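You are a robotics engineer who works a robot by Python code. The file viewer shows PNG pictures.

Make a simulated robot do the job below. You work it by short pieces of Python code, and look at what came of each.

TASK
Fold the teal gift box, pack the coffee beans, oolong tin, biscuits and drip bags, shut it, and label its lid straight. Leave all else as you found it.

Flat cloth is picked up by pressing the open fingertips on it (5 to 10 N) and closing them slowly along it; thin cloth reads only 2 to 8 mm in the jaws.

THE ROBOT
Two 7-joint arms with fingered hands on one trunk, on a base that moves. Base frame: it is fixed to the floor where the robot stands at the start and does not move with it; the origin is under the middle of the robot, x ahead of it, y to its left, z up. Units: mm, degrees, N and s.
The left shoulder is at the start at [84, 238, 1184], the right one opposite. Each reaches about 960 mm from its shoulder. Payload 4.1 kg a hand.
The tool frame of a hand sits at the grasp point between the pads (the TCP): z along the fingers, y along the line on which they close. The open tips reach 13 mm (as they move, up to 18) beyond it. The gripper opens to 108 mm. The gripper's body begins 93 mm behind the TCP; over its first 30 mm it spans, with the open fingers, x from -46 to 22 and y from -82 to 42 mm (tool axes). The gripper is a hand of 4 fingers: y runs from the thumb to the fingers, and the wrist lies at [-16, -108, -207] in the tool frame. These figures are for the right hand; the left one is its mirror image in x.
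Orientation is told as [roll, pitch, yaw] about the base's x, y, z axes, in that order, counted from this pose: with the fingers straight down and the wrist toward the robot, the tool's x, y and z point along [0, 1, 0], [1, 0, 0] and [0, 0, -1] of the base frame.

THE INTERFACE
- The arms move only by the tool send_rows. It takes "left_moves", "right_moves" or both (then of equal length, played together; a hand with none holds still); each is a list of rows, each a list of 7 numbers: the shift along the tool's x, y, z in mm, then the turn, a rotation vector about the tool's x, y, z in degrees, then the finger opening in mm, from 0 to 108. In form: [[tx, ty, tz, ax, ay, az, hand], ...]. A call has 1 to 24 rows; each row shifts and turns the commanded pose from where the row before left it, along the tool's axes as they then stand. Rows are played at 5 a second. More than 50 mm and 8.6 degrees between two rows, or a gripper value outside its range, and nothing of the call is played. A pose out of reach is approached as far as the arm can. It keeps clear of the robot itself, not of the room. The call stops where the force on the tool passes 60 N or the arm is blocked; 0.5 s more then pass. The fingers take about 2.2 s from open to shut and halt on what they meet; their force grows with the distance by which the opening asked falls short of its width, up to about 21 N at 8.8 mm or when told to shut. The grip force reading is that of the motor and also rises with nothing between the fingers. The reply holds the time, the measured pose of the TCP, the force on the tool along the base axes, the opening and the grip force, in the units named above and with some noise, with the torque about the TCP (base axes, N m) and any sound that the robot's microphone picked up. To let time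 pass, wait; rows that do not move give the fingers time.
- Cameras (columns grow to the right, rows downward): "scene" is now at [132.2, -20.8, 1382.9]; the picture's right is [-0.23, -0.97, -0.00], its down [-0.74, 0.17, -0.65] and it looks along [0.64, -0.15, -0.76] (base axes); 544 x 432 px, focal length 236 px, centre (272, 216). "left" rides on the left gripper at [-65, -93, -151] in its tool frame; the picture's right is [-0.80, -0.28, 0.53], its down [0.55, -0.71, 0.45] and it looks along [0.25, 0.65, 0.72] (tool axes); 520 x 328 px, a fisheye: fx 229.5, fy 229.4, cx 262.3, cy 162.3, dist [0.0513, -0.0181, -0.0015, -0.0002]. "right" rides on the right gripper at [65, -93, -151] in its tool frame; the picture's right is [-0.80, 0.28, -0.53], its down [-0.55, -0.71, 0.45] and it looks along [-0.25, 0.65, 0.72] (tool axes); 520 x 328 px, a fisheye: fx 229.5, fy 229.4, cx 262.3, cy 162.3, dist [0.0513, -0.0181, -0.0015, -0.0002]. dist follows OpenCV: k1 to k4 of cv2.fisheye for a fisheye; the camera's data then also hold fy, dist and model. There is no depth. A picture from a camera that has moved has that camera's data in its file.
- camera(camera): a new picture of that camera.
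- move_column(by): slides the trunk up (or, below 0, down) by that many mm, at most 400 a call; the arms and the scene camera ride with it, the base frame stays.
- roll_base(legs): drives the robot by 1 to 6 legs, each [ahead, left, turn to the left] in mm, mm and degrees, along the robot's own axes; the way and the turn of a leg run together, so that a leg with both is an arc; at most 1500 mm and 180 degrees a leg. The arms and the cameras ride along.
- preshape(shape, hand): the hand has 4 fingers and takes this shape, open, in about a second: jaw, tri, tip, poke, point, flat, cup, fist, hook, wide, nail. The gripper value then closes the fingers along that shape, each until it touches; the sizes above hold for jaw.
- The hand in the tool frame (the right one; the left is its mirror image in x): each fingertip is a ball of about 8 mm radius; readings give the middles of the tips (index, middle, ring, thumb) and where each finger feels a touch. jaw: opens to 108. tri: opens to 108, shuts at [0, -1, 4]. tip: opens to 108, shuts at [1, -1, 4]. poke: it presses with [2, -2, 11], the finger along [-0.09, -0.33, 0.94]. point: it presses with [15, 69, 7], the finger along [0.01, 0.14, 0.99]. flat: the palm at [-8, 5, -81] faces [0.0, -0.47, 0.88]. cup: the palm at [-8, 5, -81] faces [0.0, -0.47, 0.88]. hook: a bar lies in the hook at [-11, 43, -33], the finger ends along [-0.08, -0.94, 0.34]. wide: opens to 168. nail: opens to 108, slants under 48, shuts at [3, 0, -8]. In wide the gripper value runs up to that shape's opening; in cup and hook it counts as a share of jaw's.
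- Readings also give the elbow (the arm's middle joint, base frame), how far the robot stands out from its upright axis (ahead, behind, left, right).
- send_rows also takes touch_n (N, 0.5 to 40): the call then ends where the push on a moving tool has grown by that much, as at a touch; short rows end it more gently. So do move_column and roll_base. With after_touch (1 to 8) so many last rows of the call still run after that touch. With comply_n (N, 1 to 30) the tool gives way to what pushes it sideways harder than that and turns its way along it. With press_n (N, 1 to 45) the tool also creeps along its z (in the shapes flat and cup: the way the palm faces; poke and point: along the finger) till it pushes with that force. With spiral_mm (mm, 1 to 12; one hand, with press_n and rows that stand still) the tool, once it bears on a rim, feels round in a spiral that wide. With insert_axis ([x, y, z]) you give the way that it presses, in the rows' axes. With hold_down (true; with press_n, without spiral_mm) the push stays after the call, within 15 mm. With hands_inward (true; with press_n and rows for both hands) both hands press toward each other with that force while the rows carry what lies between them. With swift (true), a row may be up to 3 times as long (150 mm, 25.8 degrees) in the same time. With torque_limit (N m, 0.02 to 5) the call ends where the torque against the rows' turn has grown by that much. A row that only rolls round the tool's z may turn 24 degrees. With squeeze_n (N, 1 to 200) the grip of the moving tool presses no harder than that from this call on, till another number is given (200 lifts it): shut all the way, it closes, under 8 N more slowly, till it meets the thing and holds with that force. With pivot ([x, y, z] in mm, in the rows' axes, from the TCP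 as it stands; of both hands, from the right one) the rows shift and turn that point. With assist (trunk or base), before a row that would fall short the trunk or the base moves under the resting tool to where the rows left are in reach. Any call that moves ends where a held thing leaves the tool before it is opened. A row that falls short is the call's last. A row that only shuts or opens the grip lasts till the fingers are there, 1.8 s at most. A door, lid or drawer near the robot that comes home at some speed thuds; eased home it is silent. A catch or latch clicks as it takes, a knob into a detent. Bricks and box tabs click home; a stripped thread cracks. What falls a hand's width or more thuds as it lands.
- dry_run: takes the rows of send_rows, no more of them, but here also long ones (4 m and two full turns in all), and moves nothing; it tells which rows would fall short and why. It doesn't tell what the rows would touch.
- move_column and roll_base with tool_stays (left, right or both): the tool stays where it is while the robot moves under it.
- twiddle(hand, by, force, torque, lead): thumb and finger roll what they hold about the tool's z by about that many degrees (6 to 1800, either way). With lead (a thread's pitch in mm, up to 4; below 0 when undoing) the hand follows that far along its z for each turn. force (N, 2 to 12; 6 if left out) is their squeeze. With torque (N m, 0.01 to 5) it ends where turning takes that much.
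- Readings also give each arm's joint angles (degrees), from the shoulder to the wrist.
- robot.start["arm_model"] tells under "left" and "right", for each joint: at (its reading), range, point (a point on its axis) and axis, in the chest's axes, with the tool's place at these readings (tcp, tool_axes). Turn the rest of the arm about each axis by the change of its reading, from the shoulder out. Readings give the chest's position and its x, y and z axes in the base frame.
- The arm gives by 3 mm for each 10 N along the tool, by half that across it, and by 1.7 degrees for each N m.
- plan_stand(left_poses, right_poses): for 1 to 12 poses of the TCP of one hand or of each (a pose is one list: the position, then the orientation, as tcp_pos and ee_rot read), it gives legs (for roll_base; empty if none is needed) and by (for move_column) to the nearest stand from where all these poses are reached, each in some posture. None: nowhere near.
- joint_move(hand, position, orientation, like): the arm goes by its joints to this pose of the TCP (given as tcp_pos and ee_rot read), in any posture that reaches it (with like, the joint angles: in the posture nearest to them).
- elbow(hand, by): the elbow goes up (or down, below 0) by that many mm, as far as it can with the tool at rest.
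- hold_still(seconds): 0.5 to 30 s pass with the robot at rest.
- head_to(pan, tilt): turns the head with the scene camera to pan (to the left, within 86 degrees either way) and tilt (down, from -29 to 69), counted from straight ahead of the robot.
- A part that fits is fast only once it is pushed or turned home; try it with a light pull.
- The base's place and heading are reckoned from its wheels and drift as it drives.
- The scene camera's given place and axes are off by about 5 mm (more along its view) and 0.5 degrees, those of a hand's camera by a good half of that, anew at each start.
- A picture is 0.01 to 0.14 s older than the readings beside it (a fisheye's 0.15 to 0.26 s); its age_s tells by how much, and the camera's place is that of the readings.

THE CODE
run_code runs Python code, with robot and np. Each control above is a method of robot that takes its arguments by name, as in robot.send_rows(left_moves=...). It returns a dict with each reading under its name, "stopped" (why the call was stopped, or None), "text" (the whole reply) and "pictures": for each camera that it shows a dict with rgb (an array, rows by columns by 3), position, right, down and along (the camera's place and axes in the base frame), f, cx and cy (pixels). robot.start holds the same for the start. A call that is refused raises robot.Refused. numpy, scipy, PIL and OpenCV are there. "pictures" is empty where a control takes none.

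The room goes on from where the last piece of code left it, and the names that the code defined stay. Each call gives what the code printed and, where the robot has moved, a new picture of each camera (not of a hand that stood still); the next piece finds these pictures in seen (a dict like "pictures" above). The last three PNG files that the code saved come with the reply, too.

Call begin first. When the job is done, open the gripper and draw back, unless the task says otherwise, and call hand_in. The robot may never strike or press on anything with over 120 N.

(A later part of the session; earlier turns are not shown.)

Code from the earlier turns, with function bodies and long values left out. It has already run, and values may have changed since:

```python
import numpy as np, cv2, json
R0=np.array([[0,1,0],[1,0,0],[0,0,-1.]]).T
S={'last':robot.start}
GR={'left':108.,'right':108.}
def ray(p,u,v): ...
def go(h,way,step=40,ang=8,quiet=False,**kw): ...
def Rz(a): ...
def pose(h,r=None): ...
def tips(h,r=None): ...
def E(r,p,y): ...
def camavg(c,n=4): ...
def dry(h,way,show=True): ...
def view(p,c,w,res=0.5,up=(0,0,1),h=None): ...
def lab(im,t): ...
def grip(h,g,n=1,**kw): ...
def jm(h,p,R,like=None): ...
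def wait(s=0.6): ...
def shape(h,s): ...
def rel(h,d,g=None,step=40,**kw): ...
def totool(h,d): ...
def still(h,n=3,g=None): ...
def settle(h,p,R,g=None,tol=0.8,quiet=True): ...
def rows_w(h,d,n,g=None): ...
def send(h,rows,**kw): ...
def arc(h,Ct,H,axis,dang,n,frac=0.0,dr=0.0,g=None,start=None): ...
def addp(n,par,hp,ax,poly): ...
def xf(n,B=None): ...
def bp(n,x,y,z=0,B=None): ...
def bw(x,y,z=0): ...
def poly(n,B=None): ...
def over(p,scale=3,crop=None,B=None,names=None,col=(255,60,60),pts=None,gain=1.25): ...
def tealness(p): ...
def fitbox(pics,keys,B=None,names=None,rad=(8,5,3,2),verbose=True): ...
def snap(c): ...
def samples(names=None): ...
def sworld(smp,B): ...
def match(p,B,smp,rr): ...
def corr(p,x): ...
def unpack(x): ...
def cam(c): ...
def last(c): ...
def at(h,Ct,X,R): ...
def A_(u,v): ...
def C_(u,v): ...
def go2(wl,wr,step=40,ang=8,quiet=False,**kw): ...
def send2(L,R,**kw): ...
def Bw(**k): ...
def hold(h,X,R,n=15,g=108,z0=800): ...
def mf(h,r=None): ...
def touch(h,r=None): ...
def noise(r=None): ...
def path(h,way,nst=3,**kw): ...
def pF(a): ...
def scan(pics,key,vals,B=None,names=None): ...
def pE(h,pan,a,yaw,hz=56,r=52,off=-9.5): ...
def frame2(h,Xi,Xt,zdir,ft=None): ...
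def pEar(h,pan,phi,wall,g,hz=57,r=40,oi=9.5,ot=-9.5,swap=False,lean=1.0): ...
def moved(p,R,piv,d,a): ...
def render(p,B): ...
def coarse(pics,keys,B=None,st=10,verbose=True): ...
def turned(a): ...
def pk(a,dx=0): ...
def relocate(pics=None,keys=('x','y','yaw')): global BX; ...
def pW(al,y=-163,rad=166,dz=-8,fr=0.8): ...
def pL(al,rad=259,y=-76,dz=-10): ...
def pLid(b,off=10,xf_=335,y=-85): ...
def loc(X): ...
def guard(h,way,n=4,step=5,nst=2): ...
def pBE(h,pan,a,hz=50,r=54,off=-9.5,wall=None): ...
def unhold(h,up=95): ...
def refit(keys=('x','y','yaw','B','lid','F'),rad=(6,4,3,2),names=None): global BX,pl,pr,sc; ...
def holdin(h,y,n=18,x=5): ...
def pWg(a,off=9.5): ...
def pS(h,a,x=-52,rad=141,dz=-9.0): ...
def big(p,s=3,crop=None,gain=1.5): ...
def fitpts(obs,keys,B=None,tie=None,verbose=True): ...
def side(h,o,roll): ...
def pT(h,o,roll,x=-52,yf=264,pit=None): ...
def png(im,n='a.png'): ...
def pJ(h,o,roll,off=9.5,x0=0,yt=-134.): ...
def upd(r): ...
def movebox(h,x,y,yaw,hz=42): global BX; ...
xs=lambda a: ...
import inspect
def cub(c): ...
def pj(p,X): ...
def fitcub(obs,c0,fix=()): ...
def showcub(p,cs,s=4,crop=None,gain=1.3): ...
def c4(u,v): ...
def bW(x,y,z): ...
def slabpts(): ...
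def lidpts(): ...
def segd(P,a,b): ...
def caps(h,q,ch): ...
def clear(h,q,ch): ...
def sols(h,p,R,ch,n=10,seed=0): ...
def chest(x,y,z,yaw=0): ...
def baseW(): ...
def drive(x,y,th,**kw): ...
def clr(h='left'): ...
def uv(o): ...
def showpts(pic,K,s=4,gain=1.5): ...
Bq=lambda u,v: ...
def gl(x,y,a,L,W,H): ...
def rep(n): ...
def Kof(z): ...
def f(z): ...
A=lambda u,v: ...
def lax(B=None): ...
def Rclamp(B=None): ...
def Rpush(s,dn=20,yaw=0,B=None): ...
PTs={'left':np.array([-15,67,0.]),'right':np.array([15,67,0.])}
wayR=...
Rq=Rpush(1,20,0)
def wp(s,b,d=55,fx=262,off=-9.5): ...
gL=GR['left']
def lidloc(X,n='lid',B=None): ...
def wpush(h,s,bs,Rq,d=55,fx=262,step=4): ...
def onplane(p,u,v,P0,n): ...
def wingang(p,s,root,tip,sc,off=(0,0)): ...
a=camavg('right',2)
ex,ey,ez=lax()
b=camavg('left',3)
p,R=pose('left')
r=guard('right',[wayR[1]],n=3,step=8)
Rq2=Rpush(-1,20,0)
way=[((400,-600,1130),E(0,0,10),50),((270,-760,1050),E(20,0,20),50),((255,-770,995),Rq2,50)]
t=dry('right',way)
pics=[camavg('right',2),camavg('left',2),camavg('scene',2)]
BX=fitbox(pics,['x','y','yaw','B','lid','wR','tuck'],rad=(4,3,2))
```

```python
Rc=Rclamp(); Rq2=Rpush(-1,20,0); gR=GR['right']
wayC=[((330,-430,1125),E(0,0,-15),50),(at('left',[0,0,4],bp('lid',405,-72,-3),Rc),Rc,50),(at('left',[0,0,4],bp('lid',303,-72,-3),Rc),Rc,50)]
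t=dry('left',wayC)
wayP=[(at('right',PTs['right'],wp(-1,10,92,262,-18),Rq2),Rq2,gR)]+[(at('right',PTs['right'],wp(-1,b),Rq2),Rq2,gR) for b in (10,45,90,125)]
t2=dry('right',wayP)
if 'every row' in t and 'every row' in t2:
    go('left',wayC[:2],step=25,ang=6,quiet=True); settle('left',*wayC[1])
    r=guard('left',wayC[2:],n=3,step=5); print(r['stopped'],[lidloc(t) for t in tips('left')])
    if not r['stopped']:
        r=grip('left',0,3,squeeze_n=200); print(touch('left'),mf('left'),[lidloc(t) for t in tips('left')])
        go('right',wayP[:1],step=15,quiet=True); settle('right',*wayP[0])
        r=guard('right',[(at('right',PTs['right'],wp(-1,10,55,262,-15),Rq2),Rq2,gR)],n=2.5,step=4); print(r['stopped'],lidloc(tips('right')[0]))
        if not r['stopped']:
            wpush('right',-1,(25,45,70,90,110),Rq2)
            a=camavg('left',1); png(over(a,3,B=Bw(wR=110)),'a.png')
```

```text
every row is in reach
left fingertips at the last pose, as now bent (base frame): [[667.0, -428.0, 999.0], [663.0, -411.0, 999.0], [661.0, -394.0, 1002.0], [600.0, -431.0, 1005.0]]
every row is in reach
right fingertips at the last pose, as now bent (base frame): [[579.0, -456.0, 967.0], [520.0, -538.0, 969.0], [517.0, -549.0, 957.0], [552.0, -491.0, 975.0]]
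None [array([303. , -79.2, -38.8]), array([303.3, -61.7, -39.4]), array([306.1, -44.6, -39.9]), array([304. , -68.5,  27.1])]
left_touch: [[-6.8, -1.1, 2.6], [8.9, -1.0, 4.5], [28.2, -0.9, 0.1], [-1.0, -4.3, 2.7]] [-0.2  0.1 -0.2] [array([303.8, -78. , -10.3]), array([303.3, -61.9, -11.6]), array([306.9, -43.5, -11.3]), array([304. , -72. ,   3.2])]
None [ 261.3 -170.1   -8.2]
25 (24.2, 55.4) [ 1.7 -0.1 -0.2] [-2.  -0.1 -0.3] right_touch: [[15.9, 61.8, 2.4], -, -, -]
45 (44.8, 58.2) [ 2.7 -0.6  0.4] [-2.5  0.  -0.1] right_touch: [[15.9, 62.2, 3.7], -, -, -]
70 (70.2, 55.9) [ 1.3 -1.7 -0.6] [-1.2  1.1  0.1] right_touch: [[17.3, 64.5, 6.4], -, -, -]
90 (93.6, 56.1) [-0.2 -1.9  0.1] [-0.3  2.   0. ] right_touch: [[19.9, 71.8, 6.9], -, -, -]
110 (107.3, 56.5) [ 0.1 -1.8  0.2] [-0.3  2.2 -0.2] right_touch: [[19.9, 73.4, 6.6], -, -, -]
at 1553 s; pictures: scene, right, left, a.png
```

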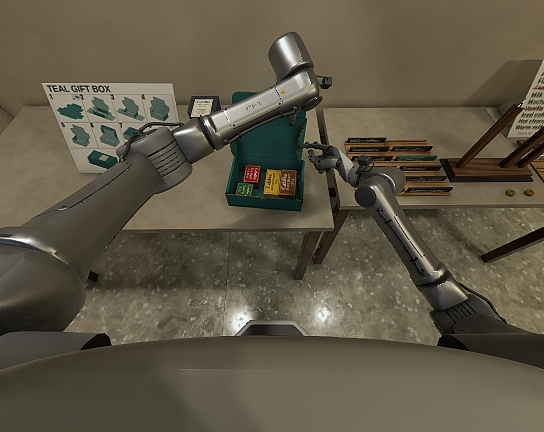

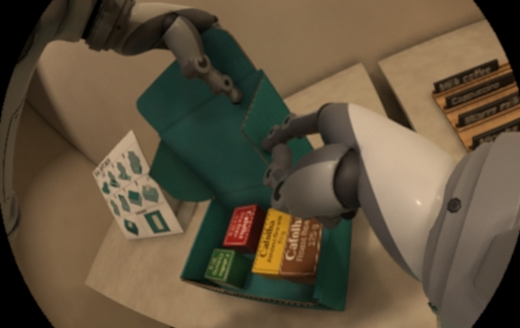

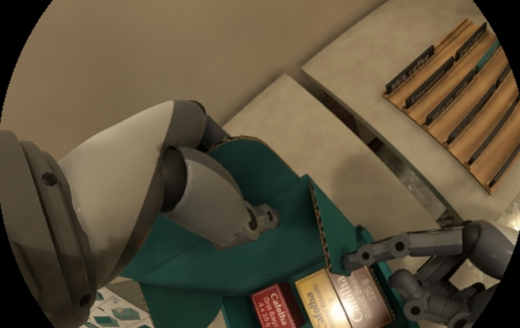

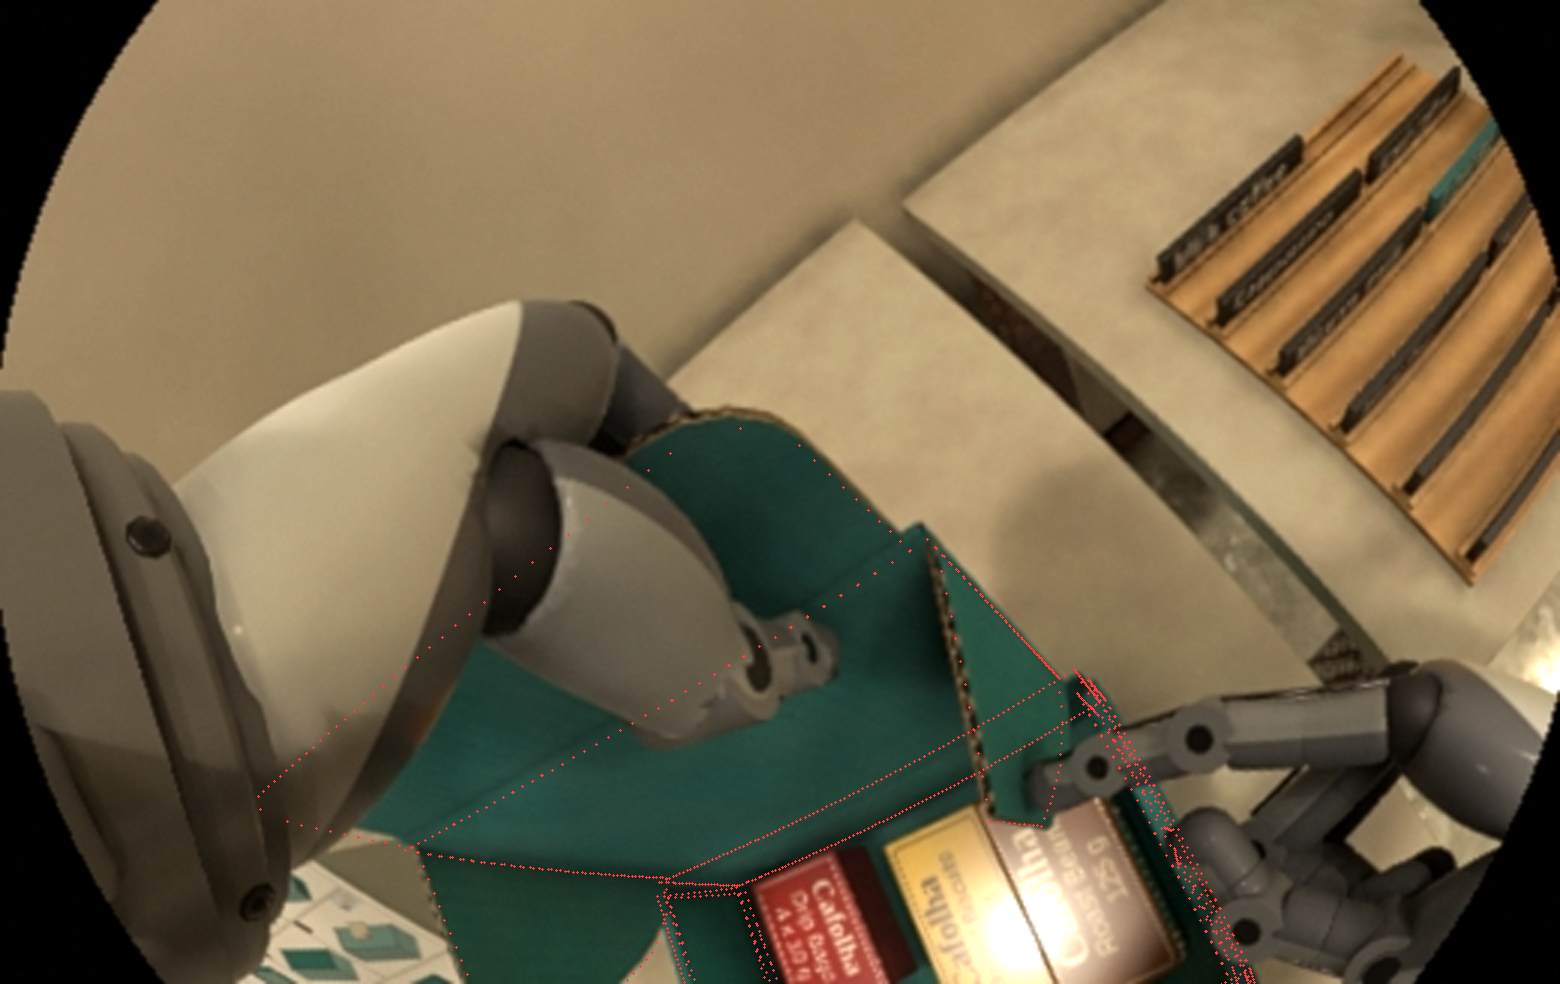

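```python
wpush('right',-1,(120,),Rq2); wait(1.0)
wpush('right',-1,(100,80,60),Rq2)
a=camavg('left',2); png(over(a,8,(270,160,420,300),B=Bw(wR=90,lid=BX['lid']-1.3),gain=1.5),'a.png')
```

```text
120 (121.3, 55.4) [-1.  -1.8 -0.6] [0.7 2.  0.2] right_touch: [[20.7, 72.8, 6.1], -, -, -]
100 (100.7, 52.1) [-0.1 -0.3  0.1] [0.2 1.1 0. ] right_touch: [[19.8, 73.9, 6.0], -, -, -]
80 (81.0, 55.1) [0.2 0.2 0. ] [-0.1  0.9 -0.2] None
60 (59.5, 53.3) [-0.2 -0.2  0. ] [-0.1  0.3  0.1] None
at 1562 s; pictures: scene, right, a.png
```

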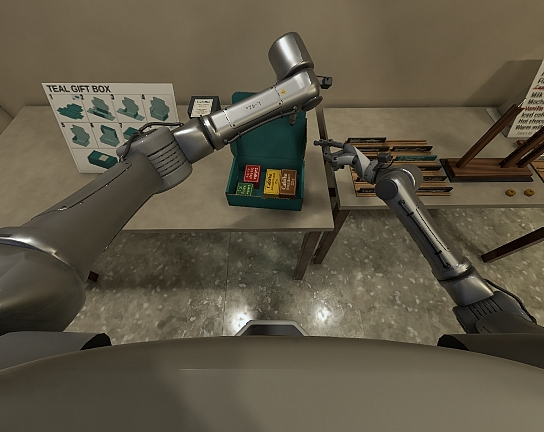

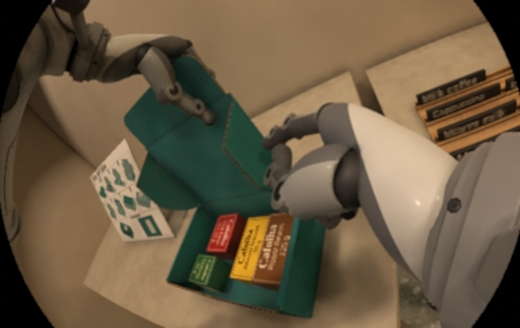

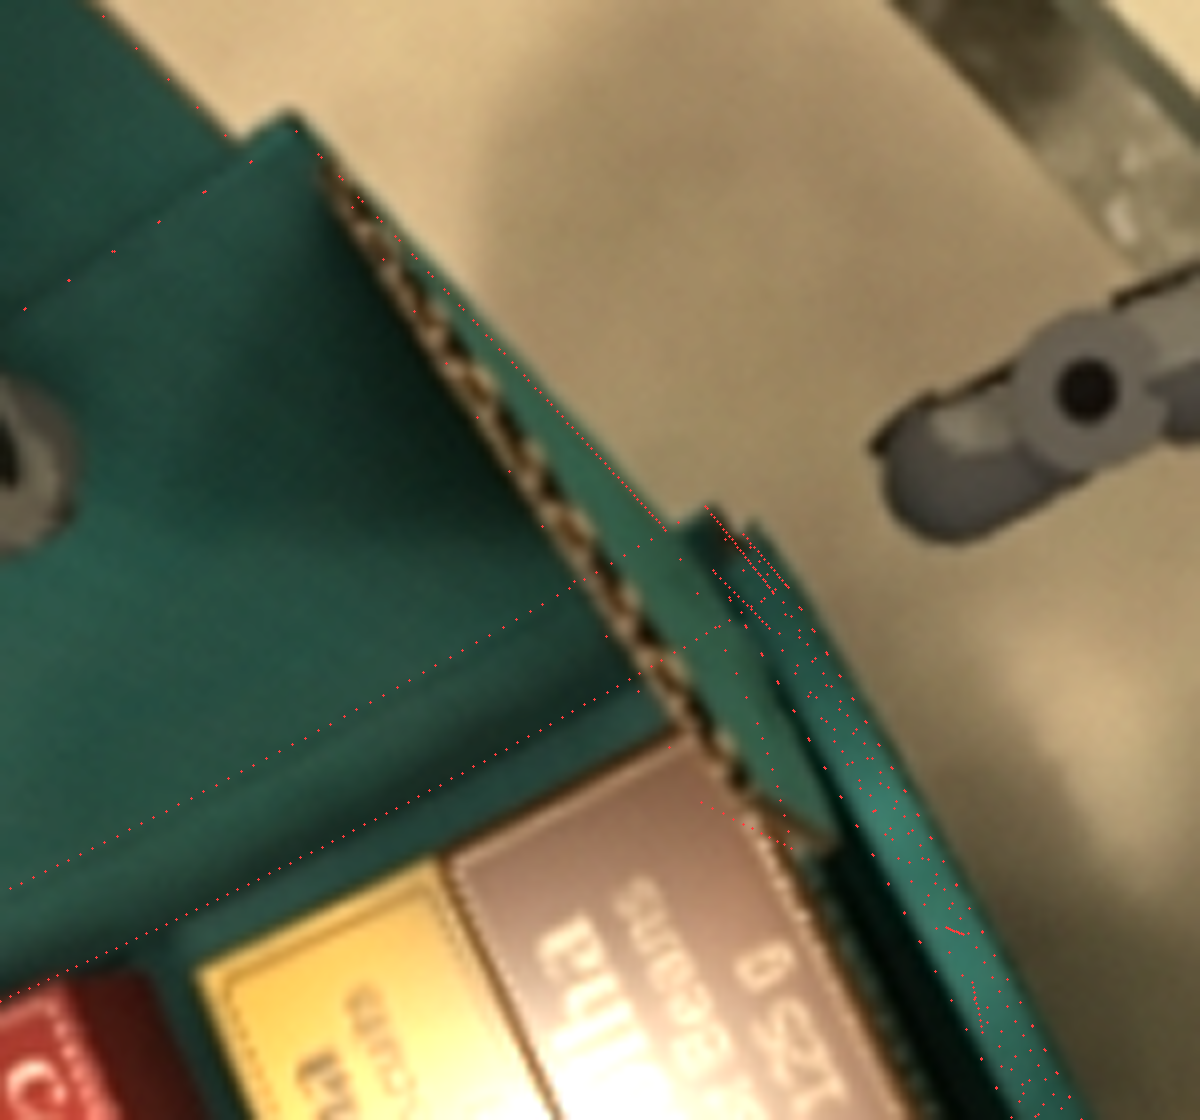

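```python
print(wingang(a,-1,(325,170),(742,790),8,(270,160)))
wpush('right',-1,(85,110,124),Rq2); wait(1.0)
wpush('right',-1,(100,80,60),Rq2)
a=camavg('left',2); png(over(a,8,(270,160,420,300),B=Bw(wR=90,lid=BX['lid']-1.3),gain=1.5),'a.png')
```

```text
root [ 311.  -114.4    1. ] tip [ 285.  -117.5   62.7] len 61.8
87.1
85 (83.3, 55.2) [-0.   0.   0.2] [-0.2  0.7  0. ] None
110 (111.0, 53.9) [-0.3 -1.2 -0. ] [-0.   1.5  0.1] right_touch: [[19.4, 73.7, 5.8], -, -, -]
124 (123.7, 55.7) [-0.6 -1.4  0.4] [0.5 1.3 0.3] right_touch: [[19.7, 72.8, 5.6], -, -, -]
100 (101.1, 55.9) [-0.1 -0.5  0.4] [-0.   0.9  0.2] right_touch: [[19.6, 74.2, 6.5], -, -, -]
80 (79.4, 55.7) [ 0.2 -0.   0.2] [-0.2  0.  -0.1] None
60 (59.5, 57.2) [-0.  -0.2  0. ] [-0.  -0.1  0.2] None
at 1576 s; pictures: scene, a.png
```

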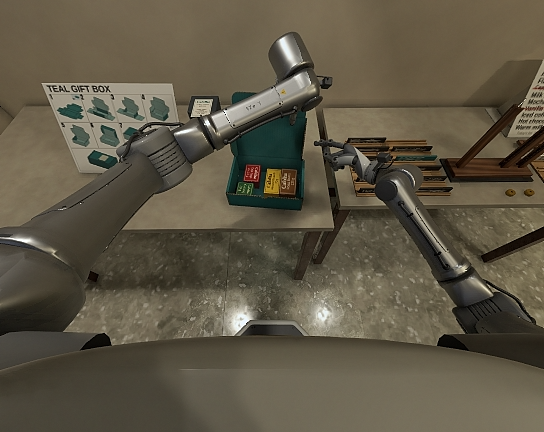

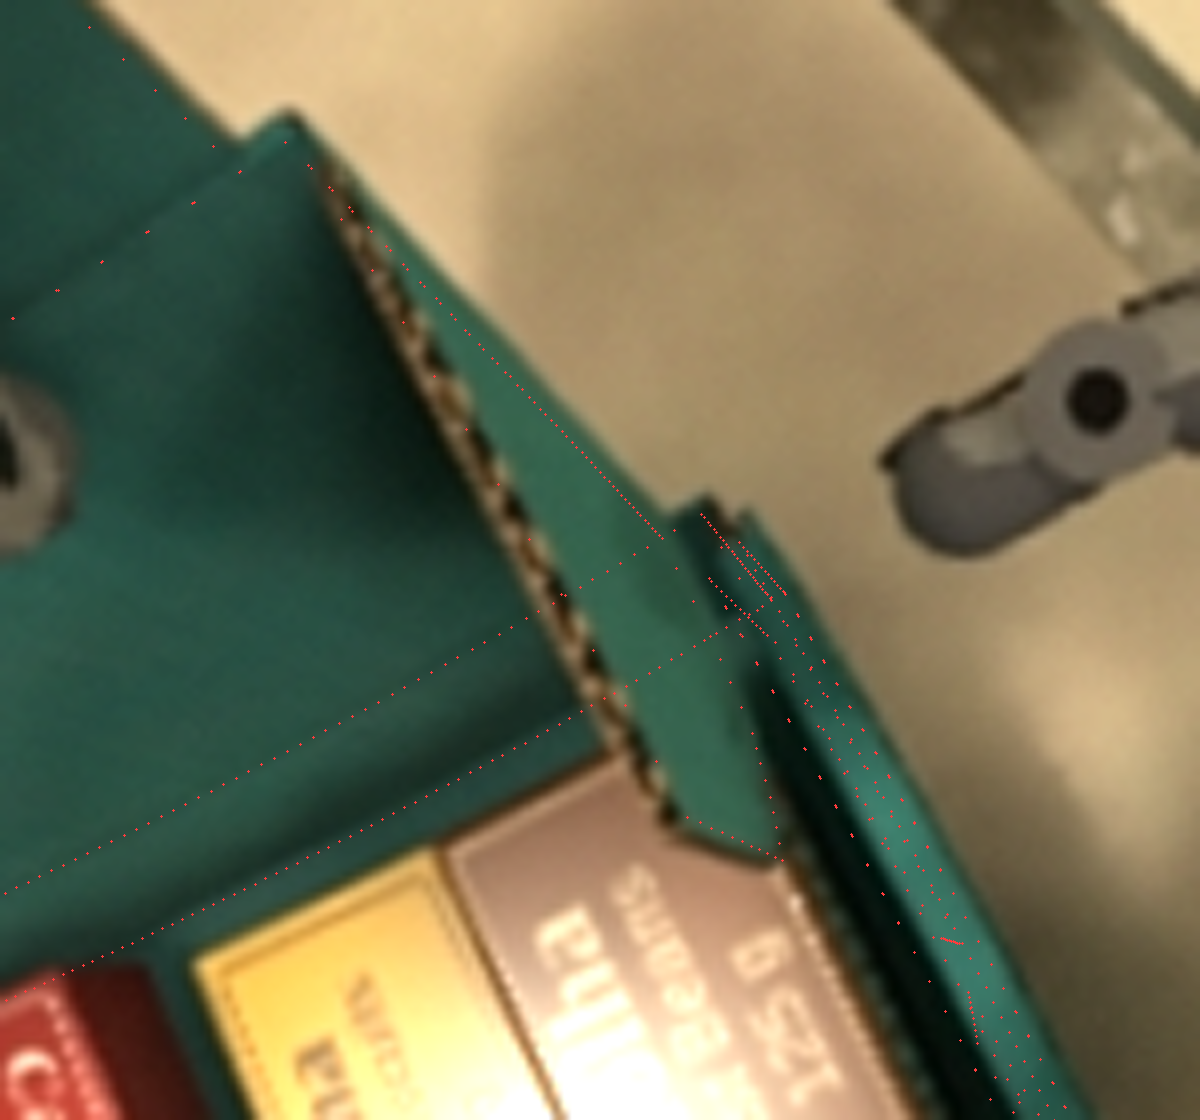

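```python
print(wingang(a,-1,(322,172),(672,825),8,(270,160))); BX['wR']=93.5
p,R=pose('right'); go('right',[(p+[-40,-80,20],R,gR),((300,-800,1020),R,gR)],step=20,quiet=True)
grip('left',50,2); r=guard('left',[wayC[1]],n=3,step=8); print(r['stopped'])
def Rbrace(yaw=-35,dn=5):
    # left hand, index on top, finger pointing backward and to the right
    z=Rz(BX['yaw']+yaw)@np.array([np.cos(np.radians(dn)),0,-np.sin(np.radians(dn))]); y=Rz(BX['yaw']+yaw)@np.array([0,1.,0]); return np.stack([np.cross(y,z),y,z],1)
Rb=Rbrace()
way=[((360,-440,1130),E(0,0,-15),50),((270,-330,1060),E(-30,-10,-15),50),((230,-350,1010),Rb,50)]
t=dry('left',way)
if 'every row' in t: go('left',way,step=25,ang=7); print(S['last']['left_joint angles']); shape('left','point')
shape('right','poke')
way=[((300,-760,1090),E(30,0,10),GR['right']),((310,-700,1120),E(0,0,15),GR['right'])]
t=dry('right',way)
if 'every row' in t: go('right',way,step=25,ang=7); print(S['last']['right_joint angles'])
```

```text
root [ 311.  -115.5    0.7] tip [ 285.  -112.3   61.8] len 61.2
93.0
None
every row is in reach
left fingertips at the last pose, as now bent (base frame): [[350.0, -236.0, 1018.0], [348.0, -237.0, 1002.0], [343.0, -234.0, 983.0], [322.0, -297.0, 1008.0]]
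t 1592.1 stopped None
  left [ 229.3 -352.3 1010.2] [-84.8   0.2  48.5] F [-0.2 -0.5  0.7] w 49.5 gf 0.2 jaw elb [-313. -217.  932.]
[-20.0, 11.3, -22.3, 123.5, -45.1, -22.9, 134.9]
every row is in reach
right fingertips at the last pose, as now bent (base frame): [[523.0, -565.0, 1118.0], [524.0, -580.0, 1171.0], [529.0, -596.0, 1176.0], [516.0, -564.0, 1165.0]]
t 1598.2 stopped None
  right [ 310.5 -701.5 1122.7] [-0.1 -0.4 15.2] F [ 0.3  0.6 -0.3] w 0.0 gf 0.1 poke elb [   54. -1023.  1199.]
[52.1, 54.3, -42.5, 130.2, 50.2, -88.4, 56.8]
at 1598 s; pictures: scene, right, left
```

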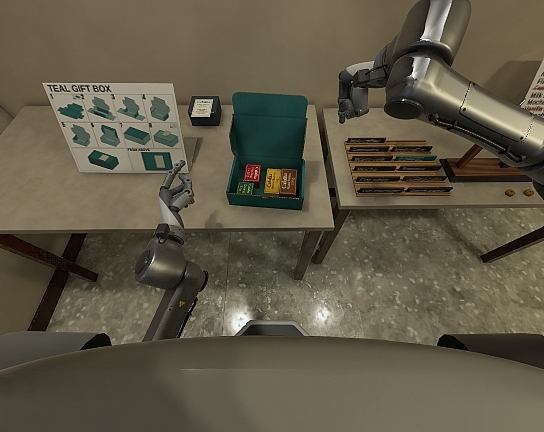

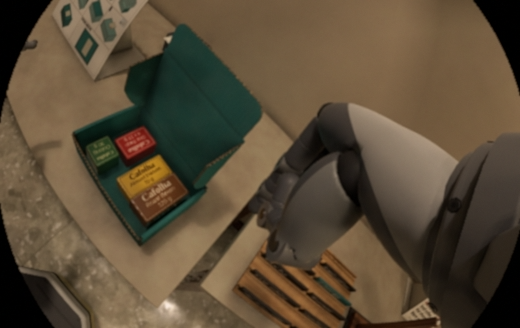

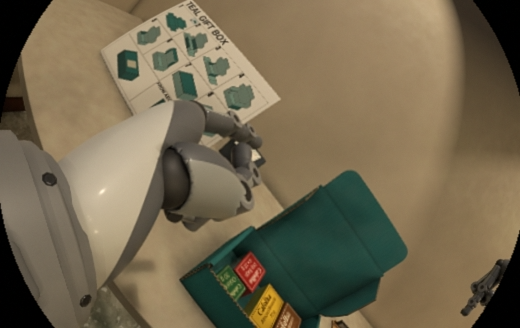

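```python
wait(0.5); pics=[camavg('right',2),camavg('left',2),camavg('scene',2)]
BX=fitbox(pics,['x','y','yaw','B','lid','tuck'],rad=(4,3,2))
gL=GR['left']; gR=GR['right']; Rb=Rbrace(); PKr=np.array([2.2,-0.3,3.8])
Rk=Rz(BX['yaw'])@R0
wb=[(at('left',PTs['left'],bp('lid',280,0,100),Rb),Rb,gL),(at('left',PTs['left'],bp('lid',280,0,22),Rb),Rb,gL)]
t=dry('left',wb)
def tp(th,s=56,y=0,off=-9.5,**k): return bp('tuck',312+s,y,off,Bw(tuck=th,**k))
wk=[(at('right',PKr,tp(0,100,0,-18),Rk),Rk,gR),(at('right',PKr,tp(0,56,0,-18),Rk),Rk,gR)]
t2=dry('right',wk+[(at('right',PKr,tp(x),Rk),Rk,gR) for x in (0,50,100)])
if 'every row' in t and 'every row' in t2:
    go('left',wb[:1],step=20,quiet=True); r=guard('left',wb[1:],n=2,step=6); settle('left',*wb[1]); print(r['stopped'],[lidloc(t) for t in tips('left')],S['last']['left_joint angles'])
    go('right',wk[:1],step=20,quiet=True); settle('right',*wk[0]); r=guard('right',wk[1:],n=2,step=5); print(r['stopped'],[lidloc(t) for t in tips('right')])
    a=camavg('right',2); b=camavg('left',2); png(over(a,2),'a.png'); png(over(b,2),'b.png')
```

```text
{'x': 365.3, 'y': -517.9, 'yaw': -6.3, 'B': 84.1, 'lid': 1.1, 'tuck': -2.0} n 766 med 0.46
every row is in reach
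left fingertips at the last pose, as now bent (base frame): [[591.0, -362.0, 982.0], [504.0, -408.0, 961.0], [496.0, -408.0, 946.0], [551.0, -382.0, 980.0]]
every row is in reach
right fingertips at the last pose, as now bent (base frame): [[560.0, -367.0, 1016.0], [557.0, -380.0, 1070.0], [557.0, -398.0, 1080.0], [555.0, -365.0, 1065.0]]
None [array([279.9,   1.2,  21.9]), array([251.4, -25.3, 114.7]), array([234.3, -22.5, 121.4]), array([274.1,  -9.9,  64.2])] [13.4, -1.5, -34.3, 79.6, -76.3, -35.7, 170.5]
None [array([368. ,   1.7, -18.7]), array([421.9, -10.9,  -9.4]), array([432.2, -28.3,  -3.6]), array([417.8,   3.8, -10.5])]
at 1615 s; pictures: scene, right, left, a.png, b.png
```

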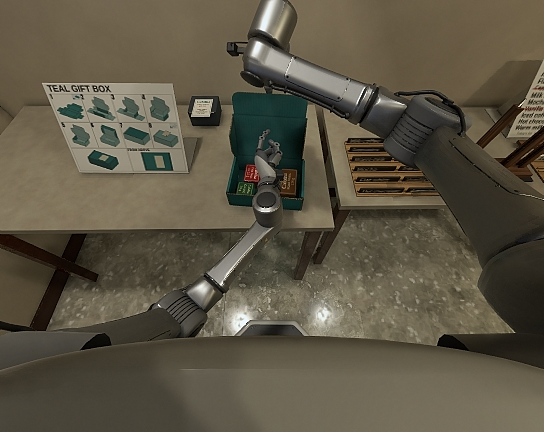

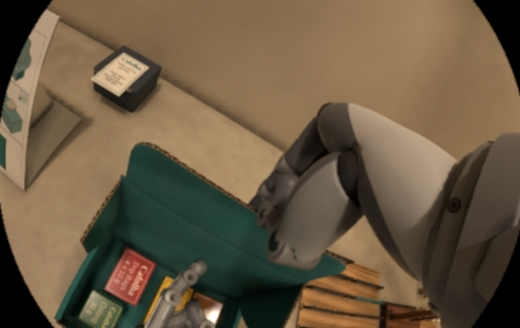

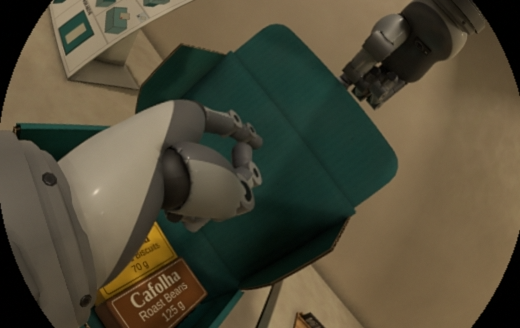

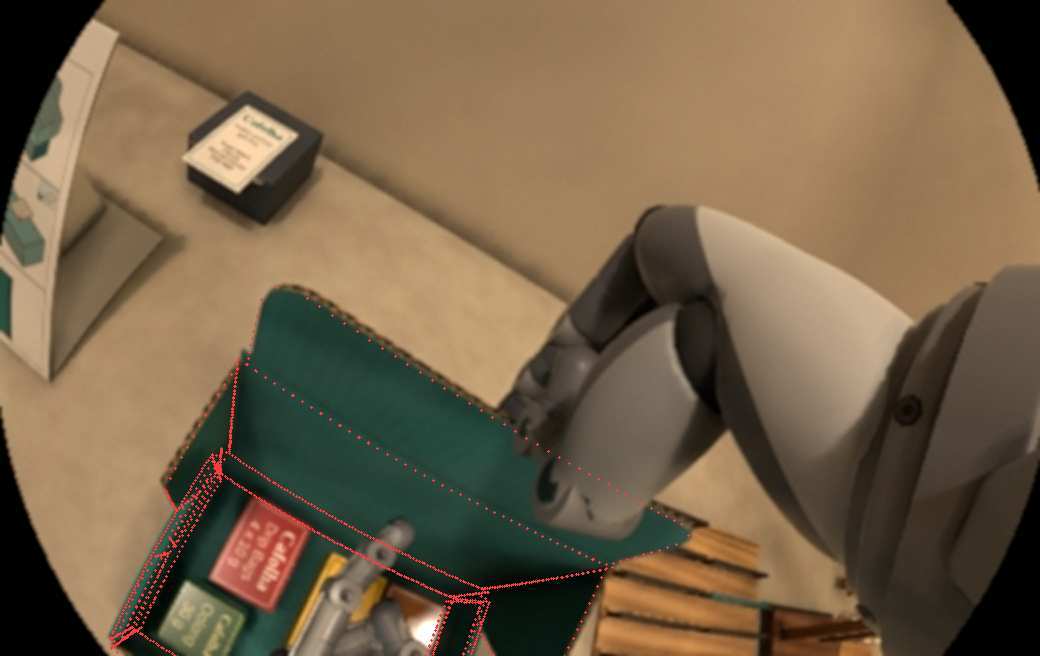

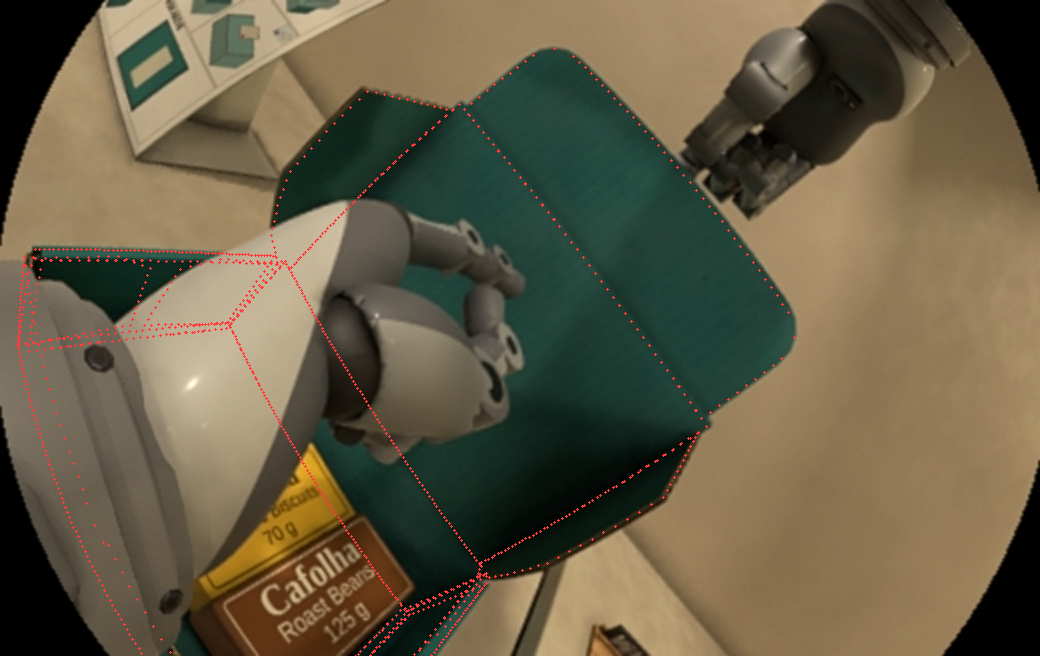

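```python
r=guard('left',[(at('left',PTs['left'],bp('lid',280,0,11),Rb),Rb,gL)],n=1.5,step=3); print(r['stopped'],lidloc(tips('left')[0]),S['last']['left_joint angles'])
def tang(X):
    X=lidloc(X); u=X[0]-312; v=X[2]; r=np.hypot(u,v); return round(float(np.degrees(np.arctan2(v,u)+np.arcsin(9.5/r))),1),round(float(r),1)
def tpush(ths,s=56):
    b0=tang(tips('right')[0])[0]
    for b in ths:
        n=max(1,int(abs(b-b0)/5)); way=[(at('right',PKr,tp(x,s),Rk),Rk,gR,1) for x in np.linspace(b0,b,n+1)[1:]]
        r=path('right',way,nst=4); b0=b
        print(b,tang(tips('right')[0]),mf('right'),mf('left'),touch('right'),touch('left'))
        if r['stopped'] or np.linalg.norm(mf('right'))>12: break
tpush((5,15,30,45,60))
b=camavg('left',1); png(over(b,2,B=Bw(tuck=60)),'b.png'); a=camavg('right',1); png(over(a,2,B=Bw(tuck=60)),'a.png')
```

```text
None [279.9  -1.4   9.5] [15.4, -1.6, -34.2, 77.3, -76.2, -35.9, 171.8]
5 (4.7, 57.2) [ 0.6 -0.2 -0.2] [-1.1  0.3  0.4] right_touch: [[3.0, -8.0, 3.2], -, -, -] left_touch: [[-11.3, 73.4, 6.8], -, -, -]
15 (12.3, 58.9) [ 1.8 -0.  -0.6] [-2.9 -0.1  0.2] right_touch: [[2.3, -4.6, 4.2], -, -, -] left_touch: [[-11.5, 74.3, 5.8], -, -, -]
30 (28.4, 56.6) [4.2 0.5 3.1] [-6.7  0.4 -0.1] right_touch: [[1.3, -5.0, 5.2], -, -, -] left_touch: [[-17.5, 72.5, 6.6], -, -, -]
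   !! heard: click, click
   >> heard: click, click
45 (44.7, 57.8) [3.9 0.6 1. ] [-4.9 -0.5 -2.1] right_touch: [[2.3, -4.4, 6.7], -, -, -] left_touch: [[-19.4, 72.9, 5.8], -, -, -]
60 (59.4, 57.3) [4.2 0.8 3.8] [-5.9 -0.4 -3.3] right_touch: [[3.0, -3.9, 7.6], -, -, -] left_touch: [[-19.5, 73.7, 6.0], -, -, -]
at 1626 s; pictures: scene, right, left, b.png, a.png
```

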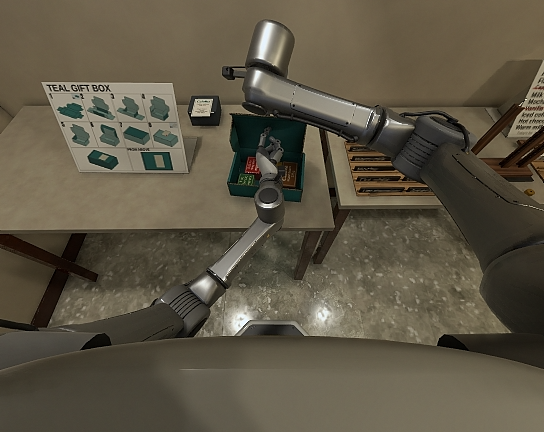

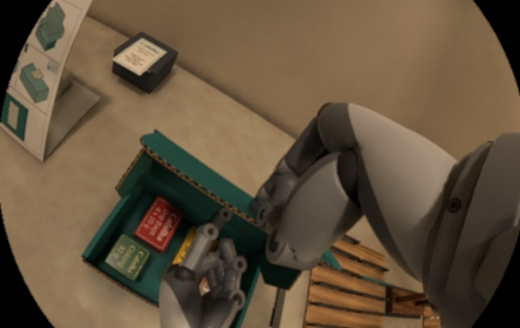

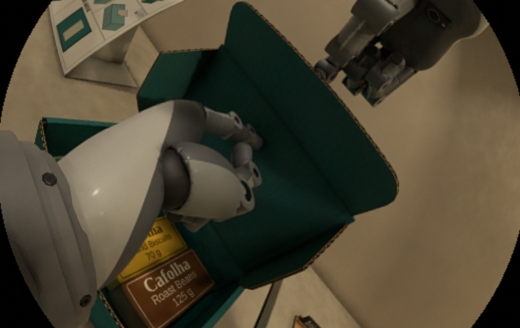

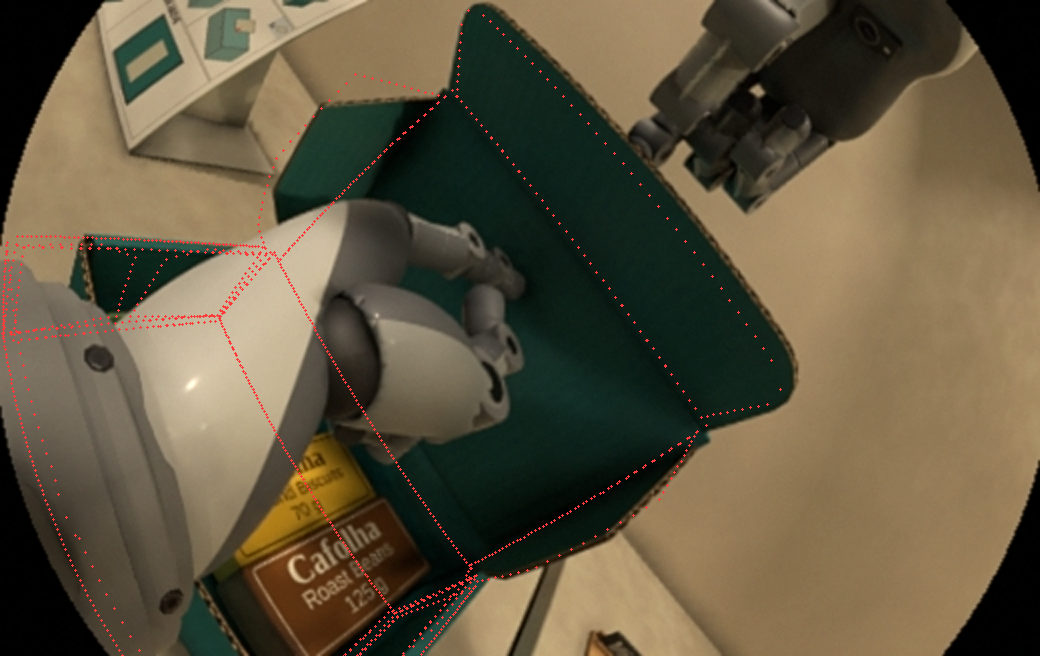

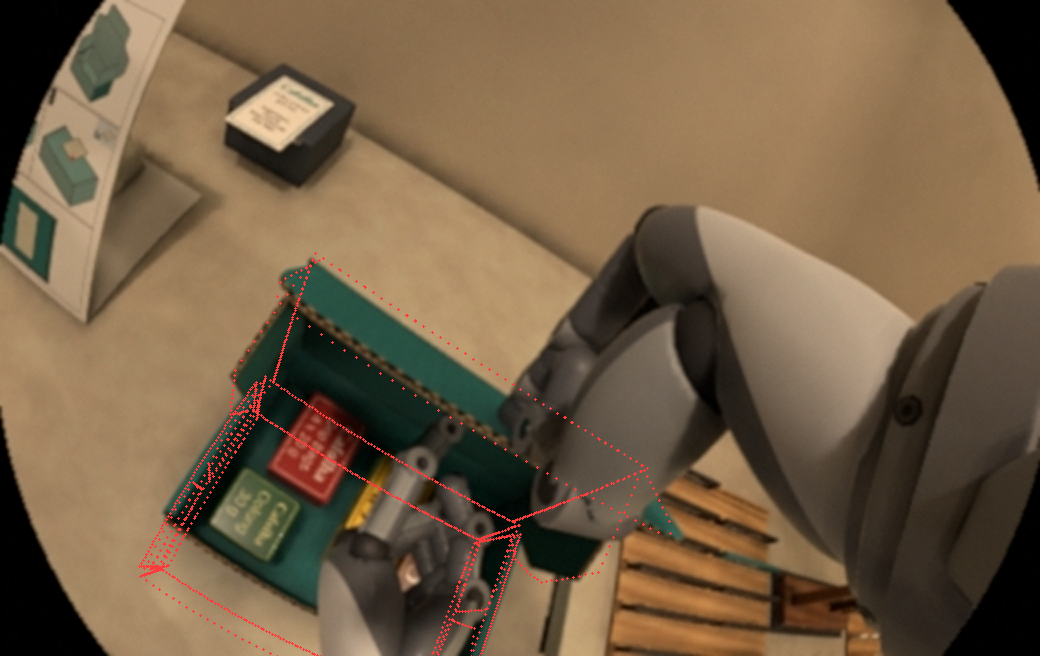

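```python
pics=[camavg('right',2),camavg('left',2),camavg('scene',3)]
B=Bw(x=BX['x']+42,lid=18,tuck=38)
B=coarse(pics,['x','y','yaw','lid','tuck'],B=B) if 'B' in inspect.signature(coarse).parameters else B
B=fitbox(pics,['x','y','yaw','B','lid','tuck'],B=B,rad=(8,5,3,2))
png(over(pics[0],4,(60,100,380,328),B=B),'a.png'); png(over(pics[1],3,B=B),'b.png'); png(over(pics[2],8,(200,95,340,220),B=B),'c.png')
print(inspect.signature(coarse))
```

```text
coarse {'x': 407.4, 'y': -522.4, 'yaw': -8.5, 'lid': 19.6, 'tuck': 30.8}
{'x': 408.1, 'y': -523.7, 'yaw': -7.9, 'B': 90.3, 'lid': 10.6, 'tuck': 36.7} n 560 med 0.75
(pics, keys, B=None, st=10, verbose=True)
at 1626 s; pictures: a.png, b.png, c.png
```

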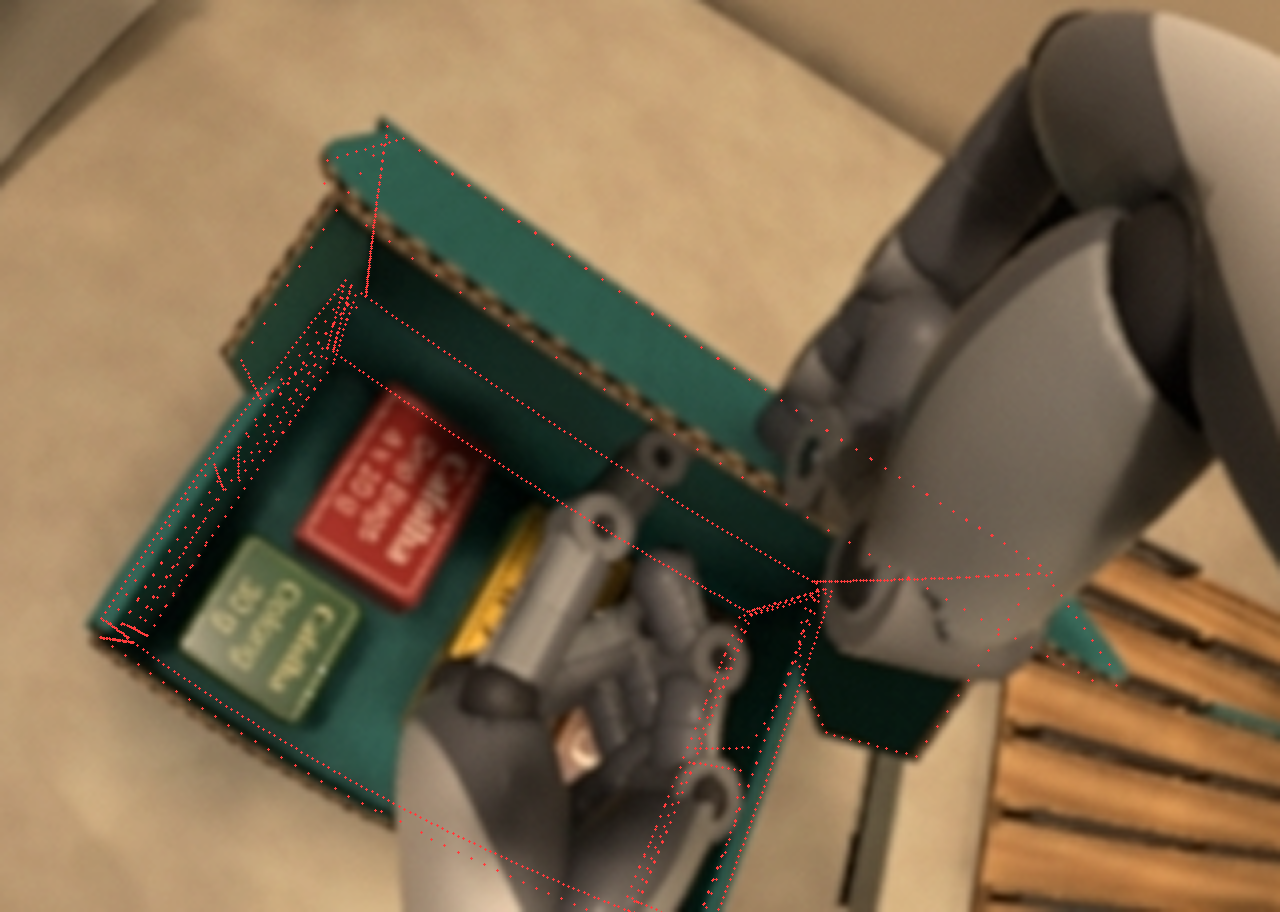

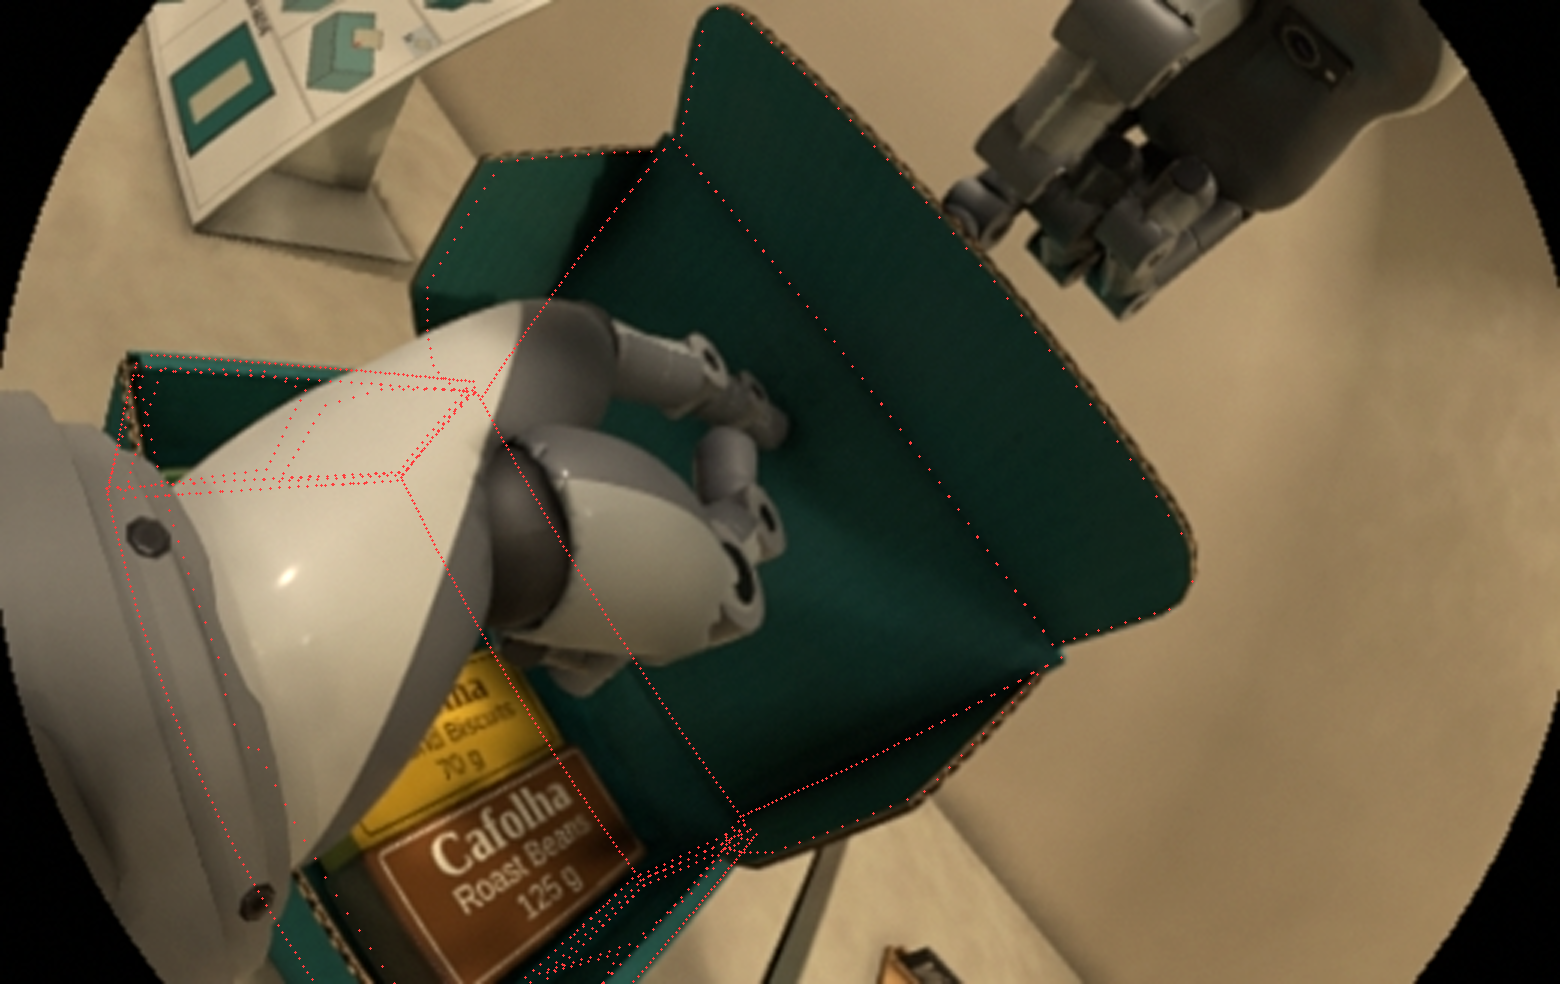

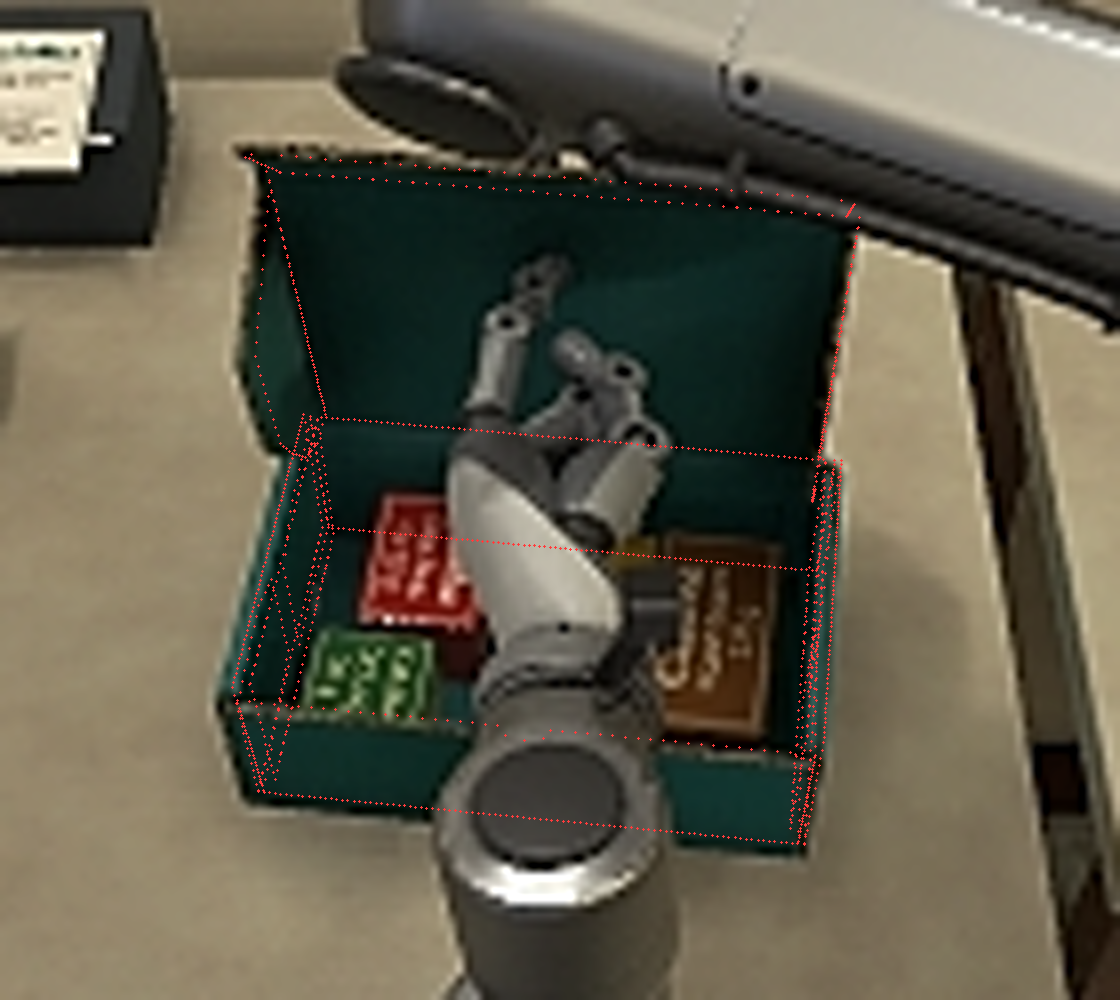

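```python
png(big(pics[0],10,(70,120,200,270),2.0),'a.png'); png(big(pics[2],12,(215,105,325,210),2.2),'b.png'); png(big(pics[1],8,(200,200,370,328),2.2),'c.png')
```

```text
at 1626 s; pictures: a.png, b.png, c.png
```

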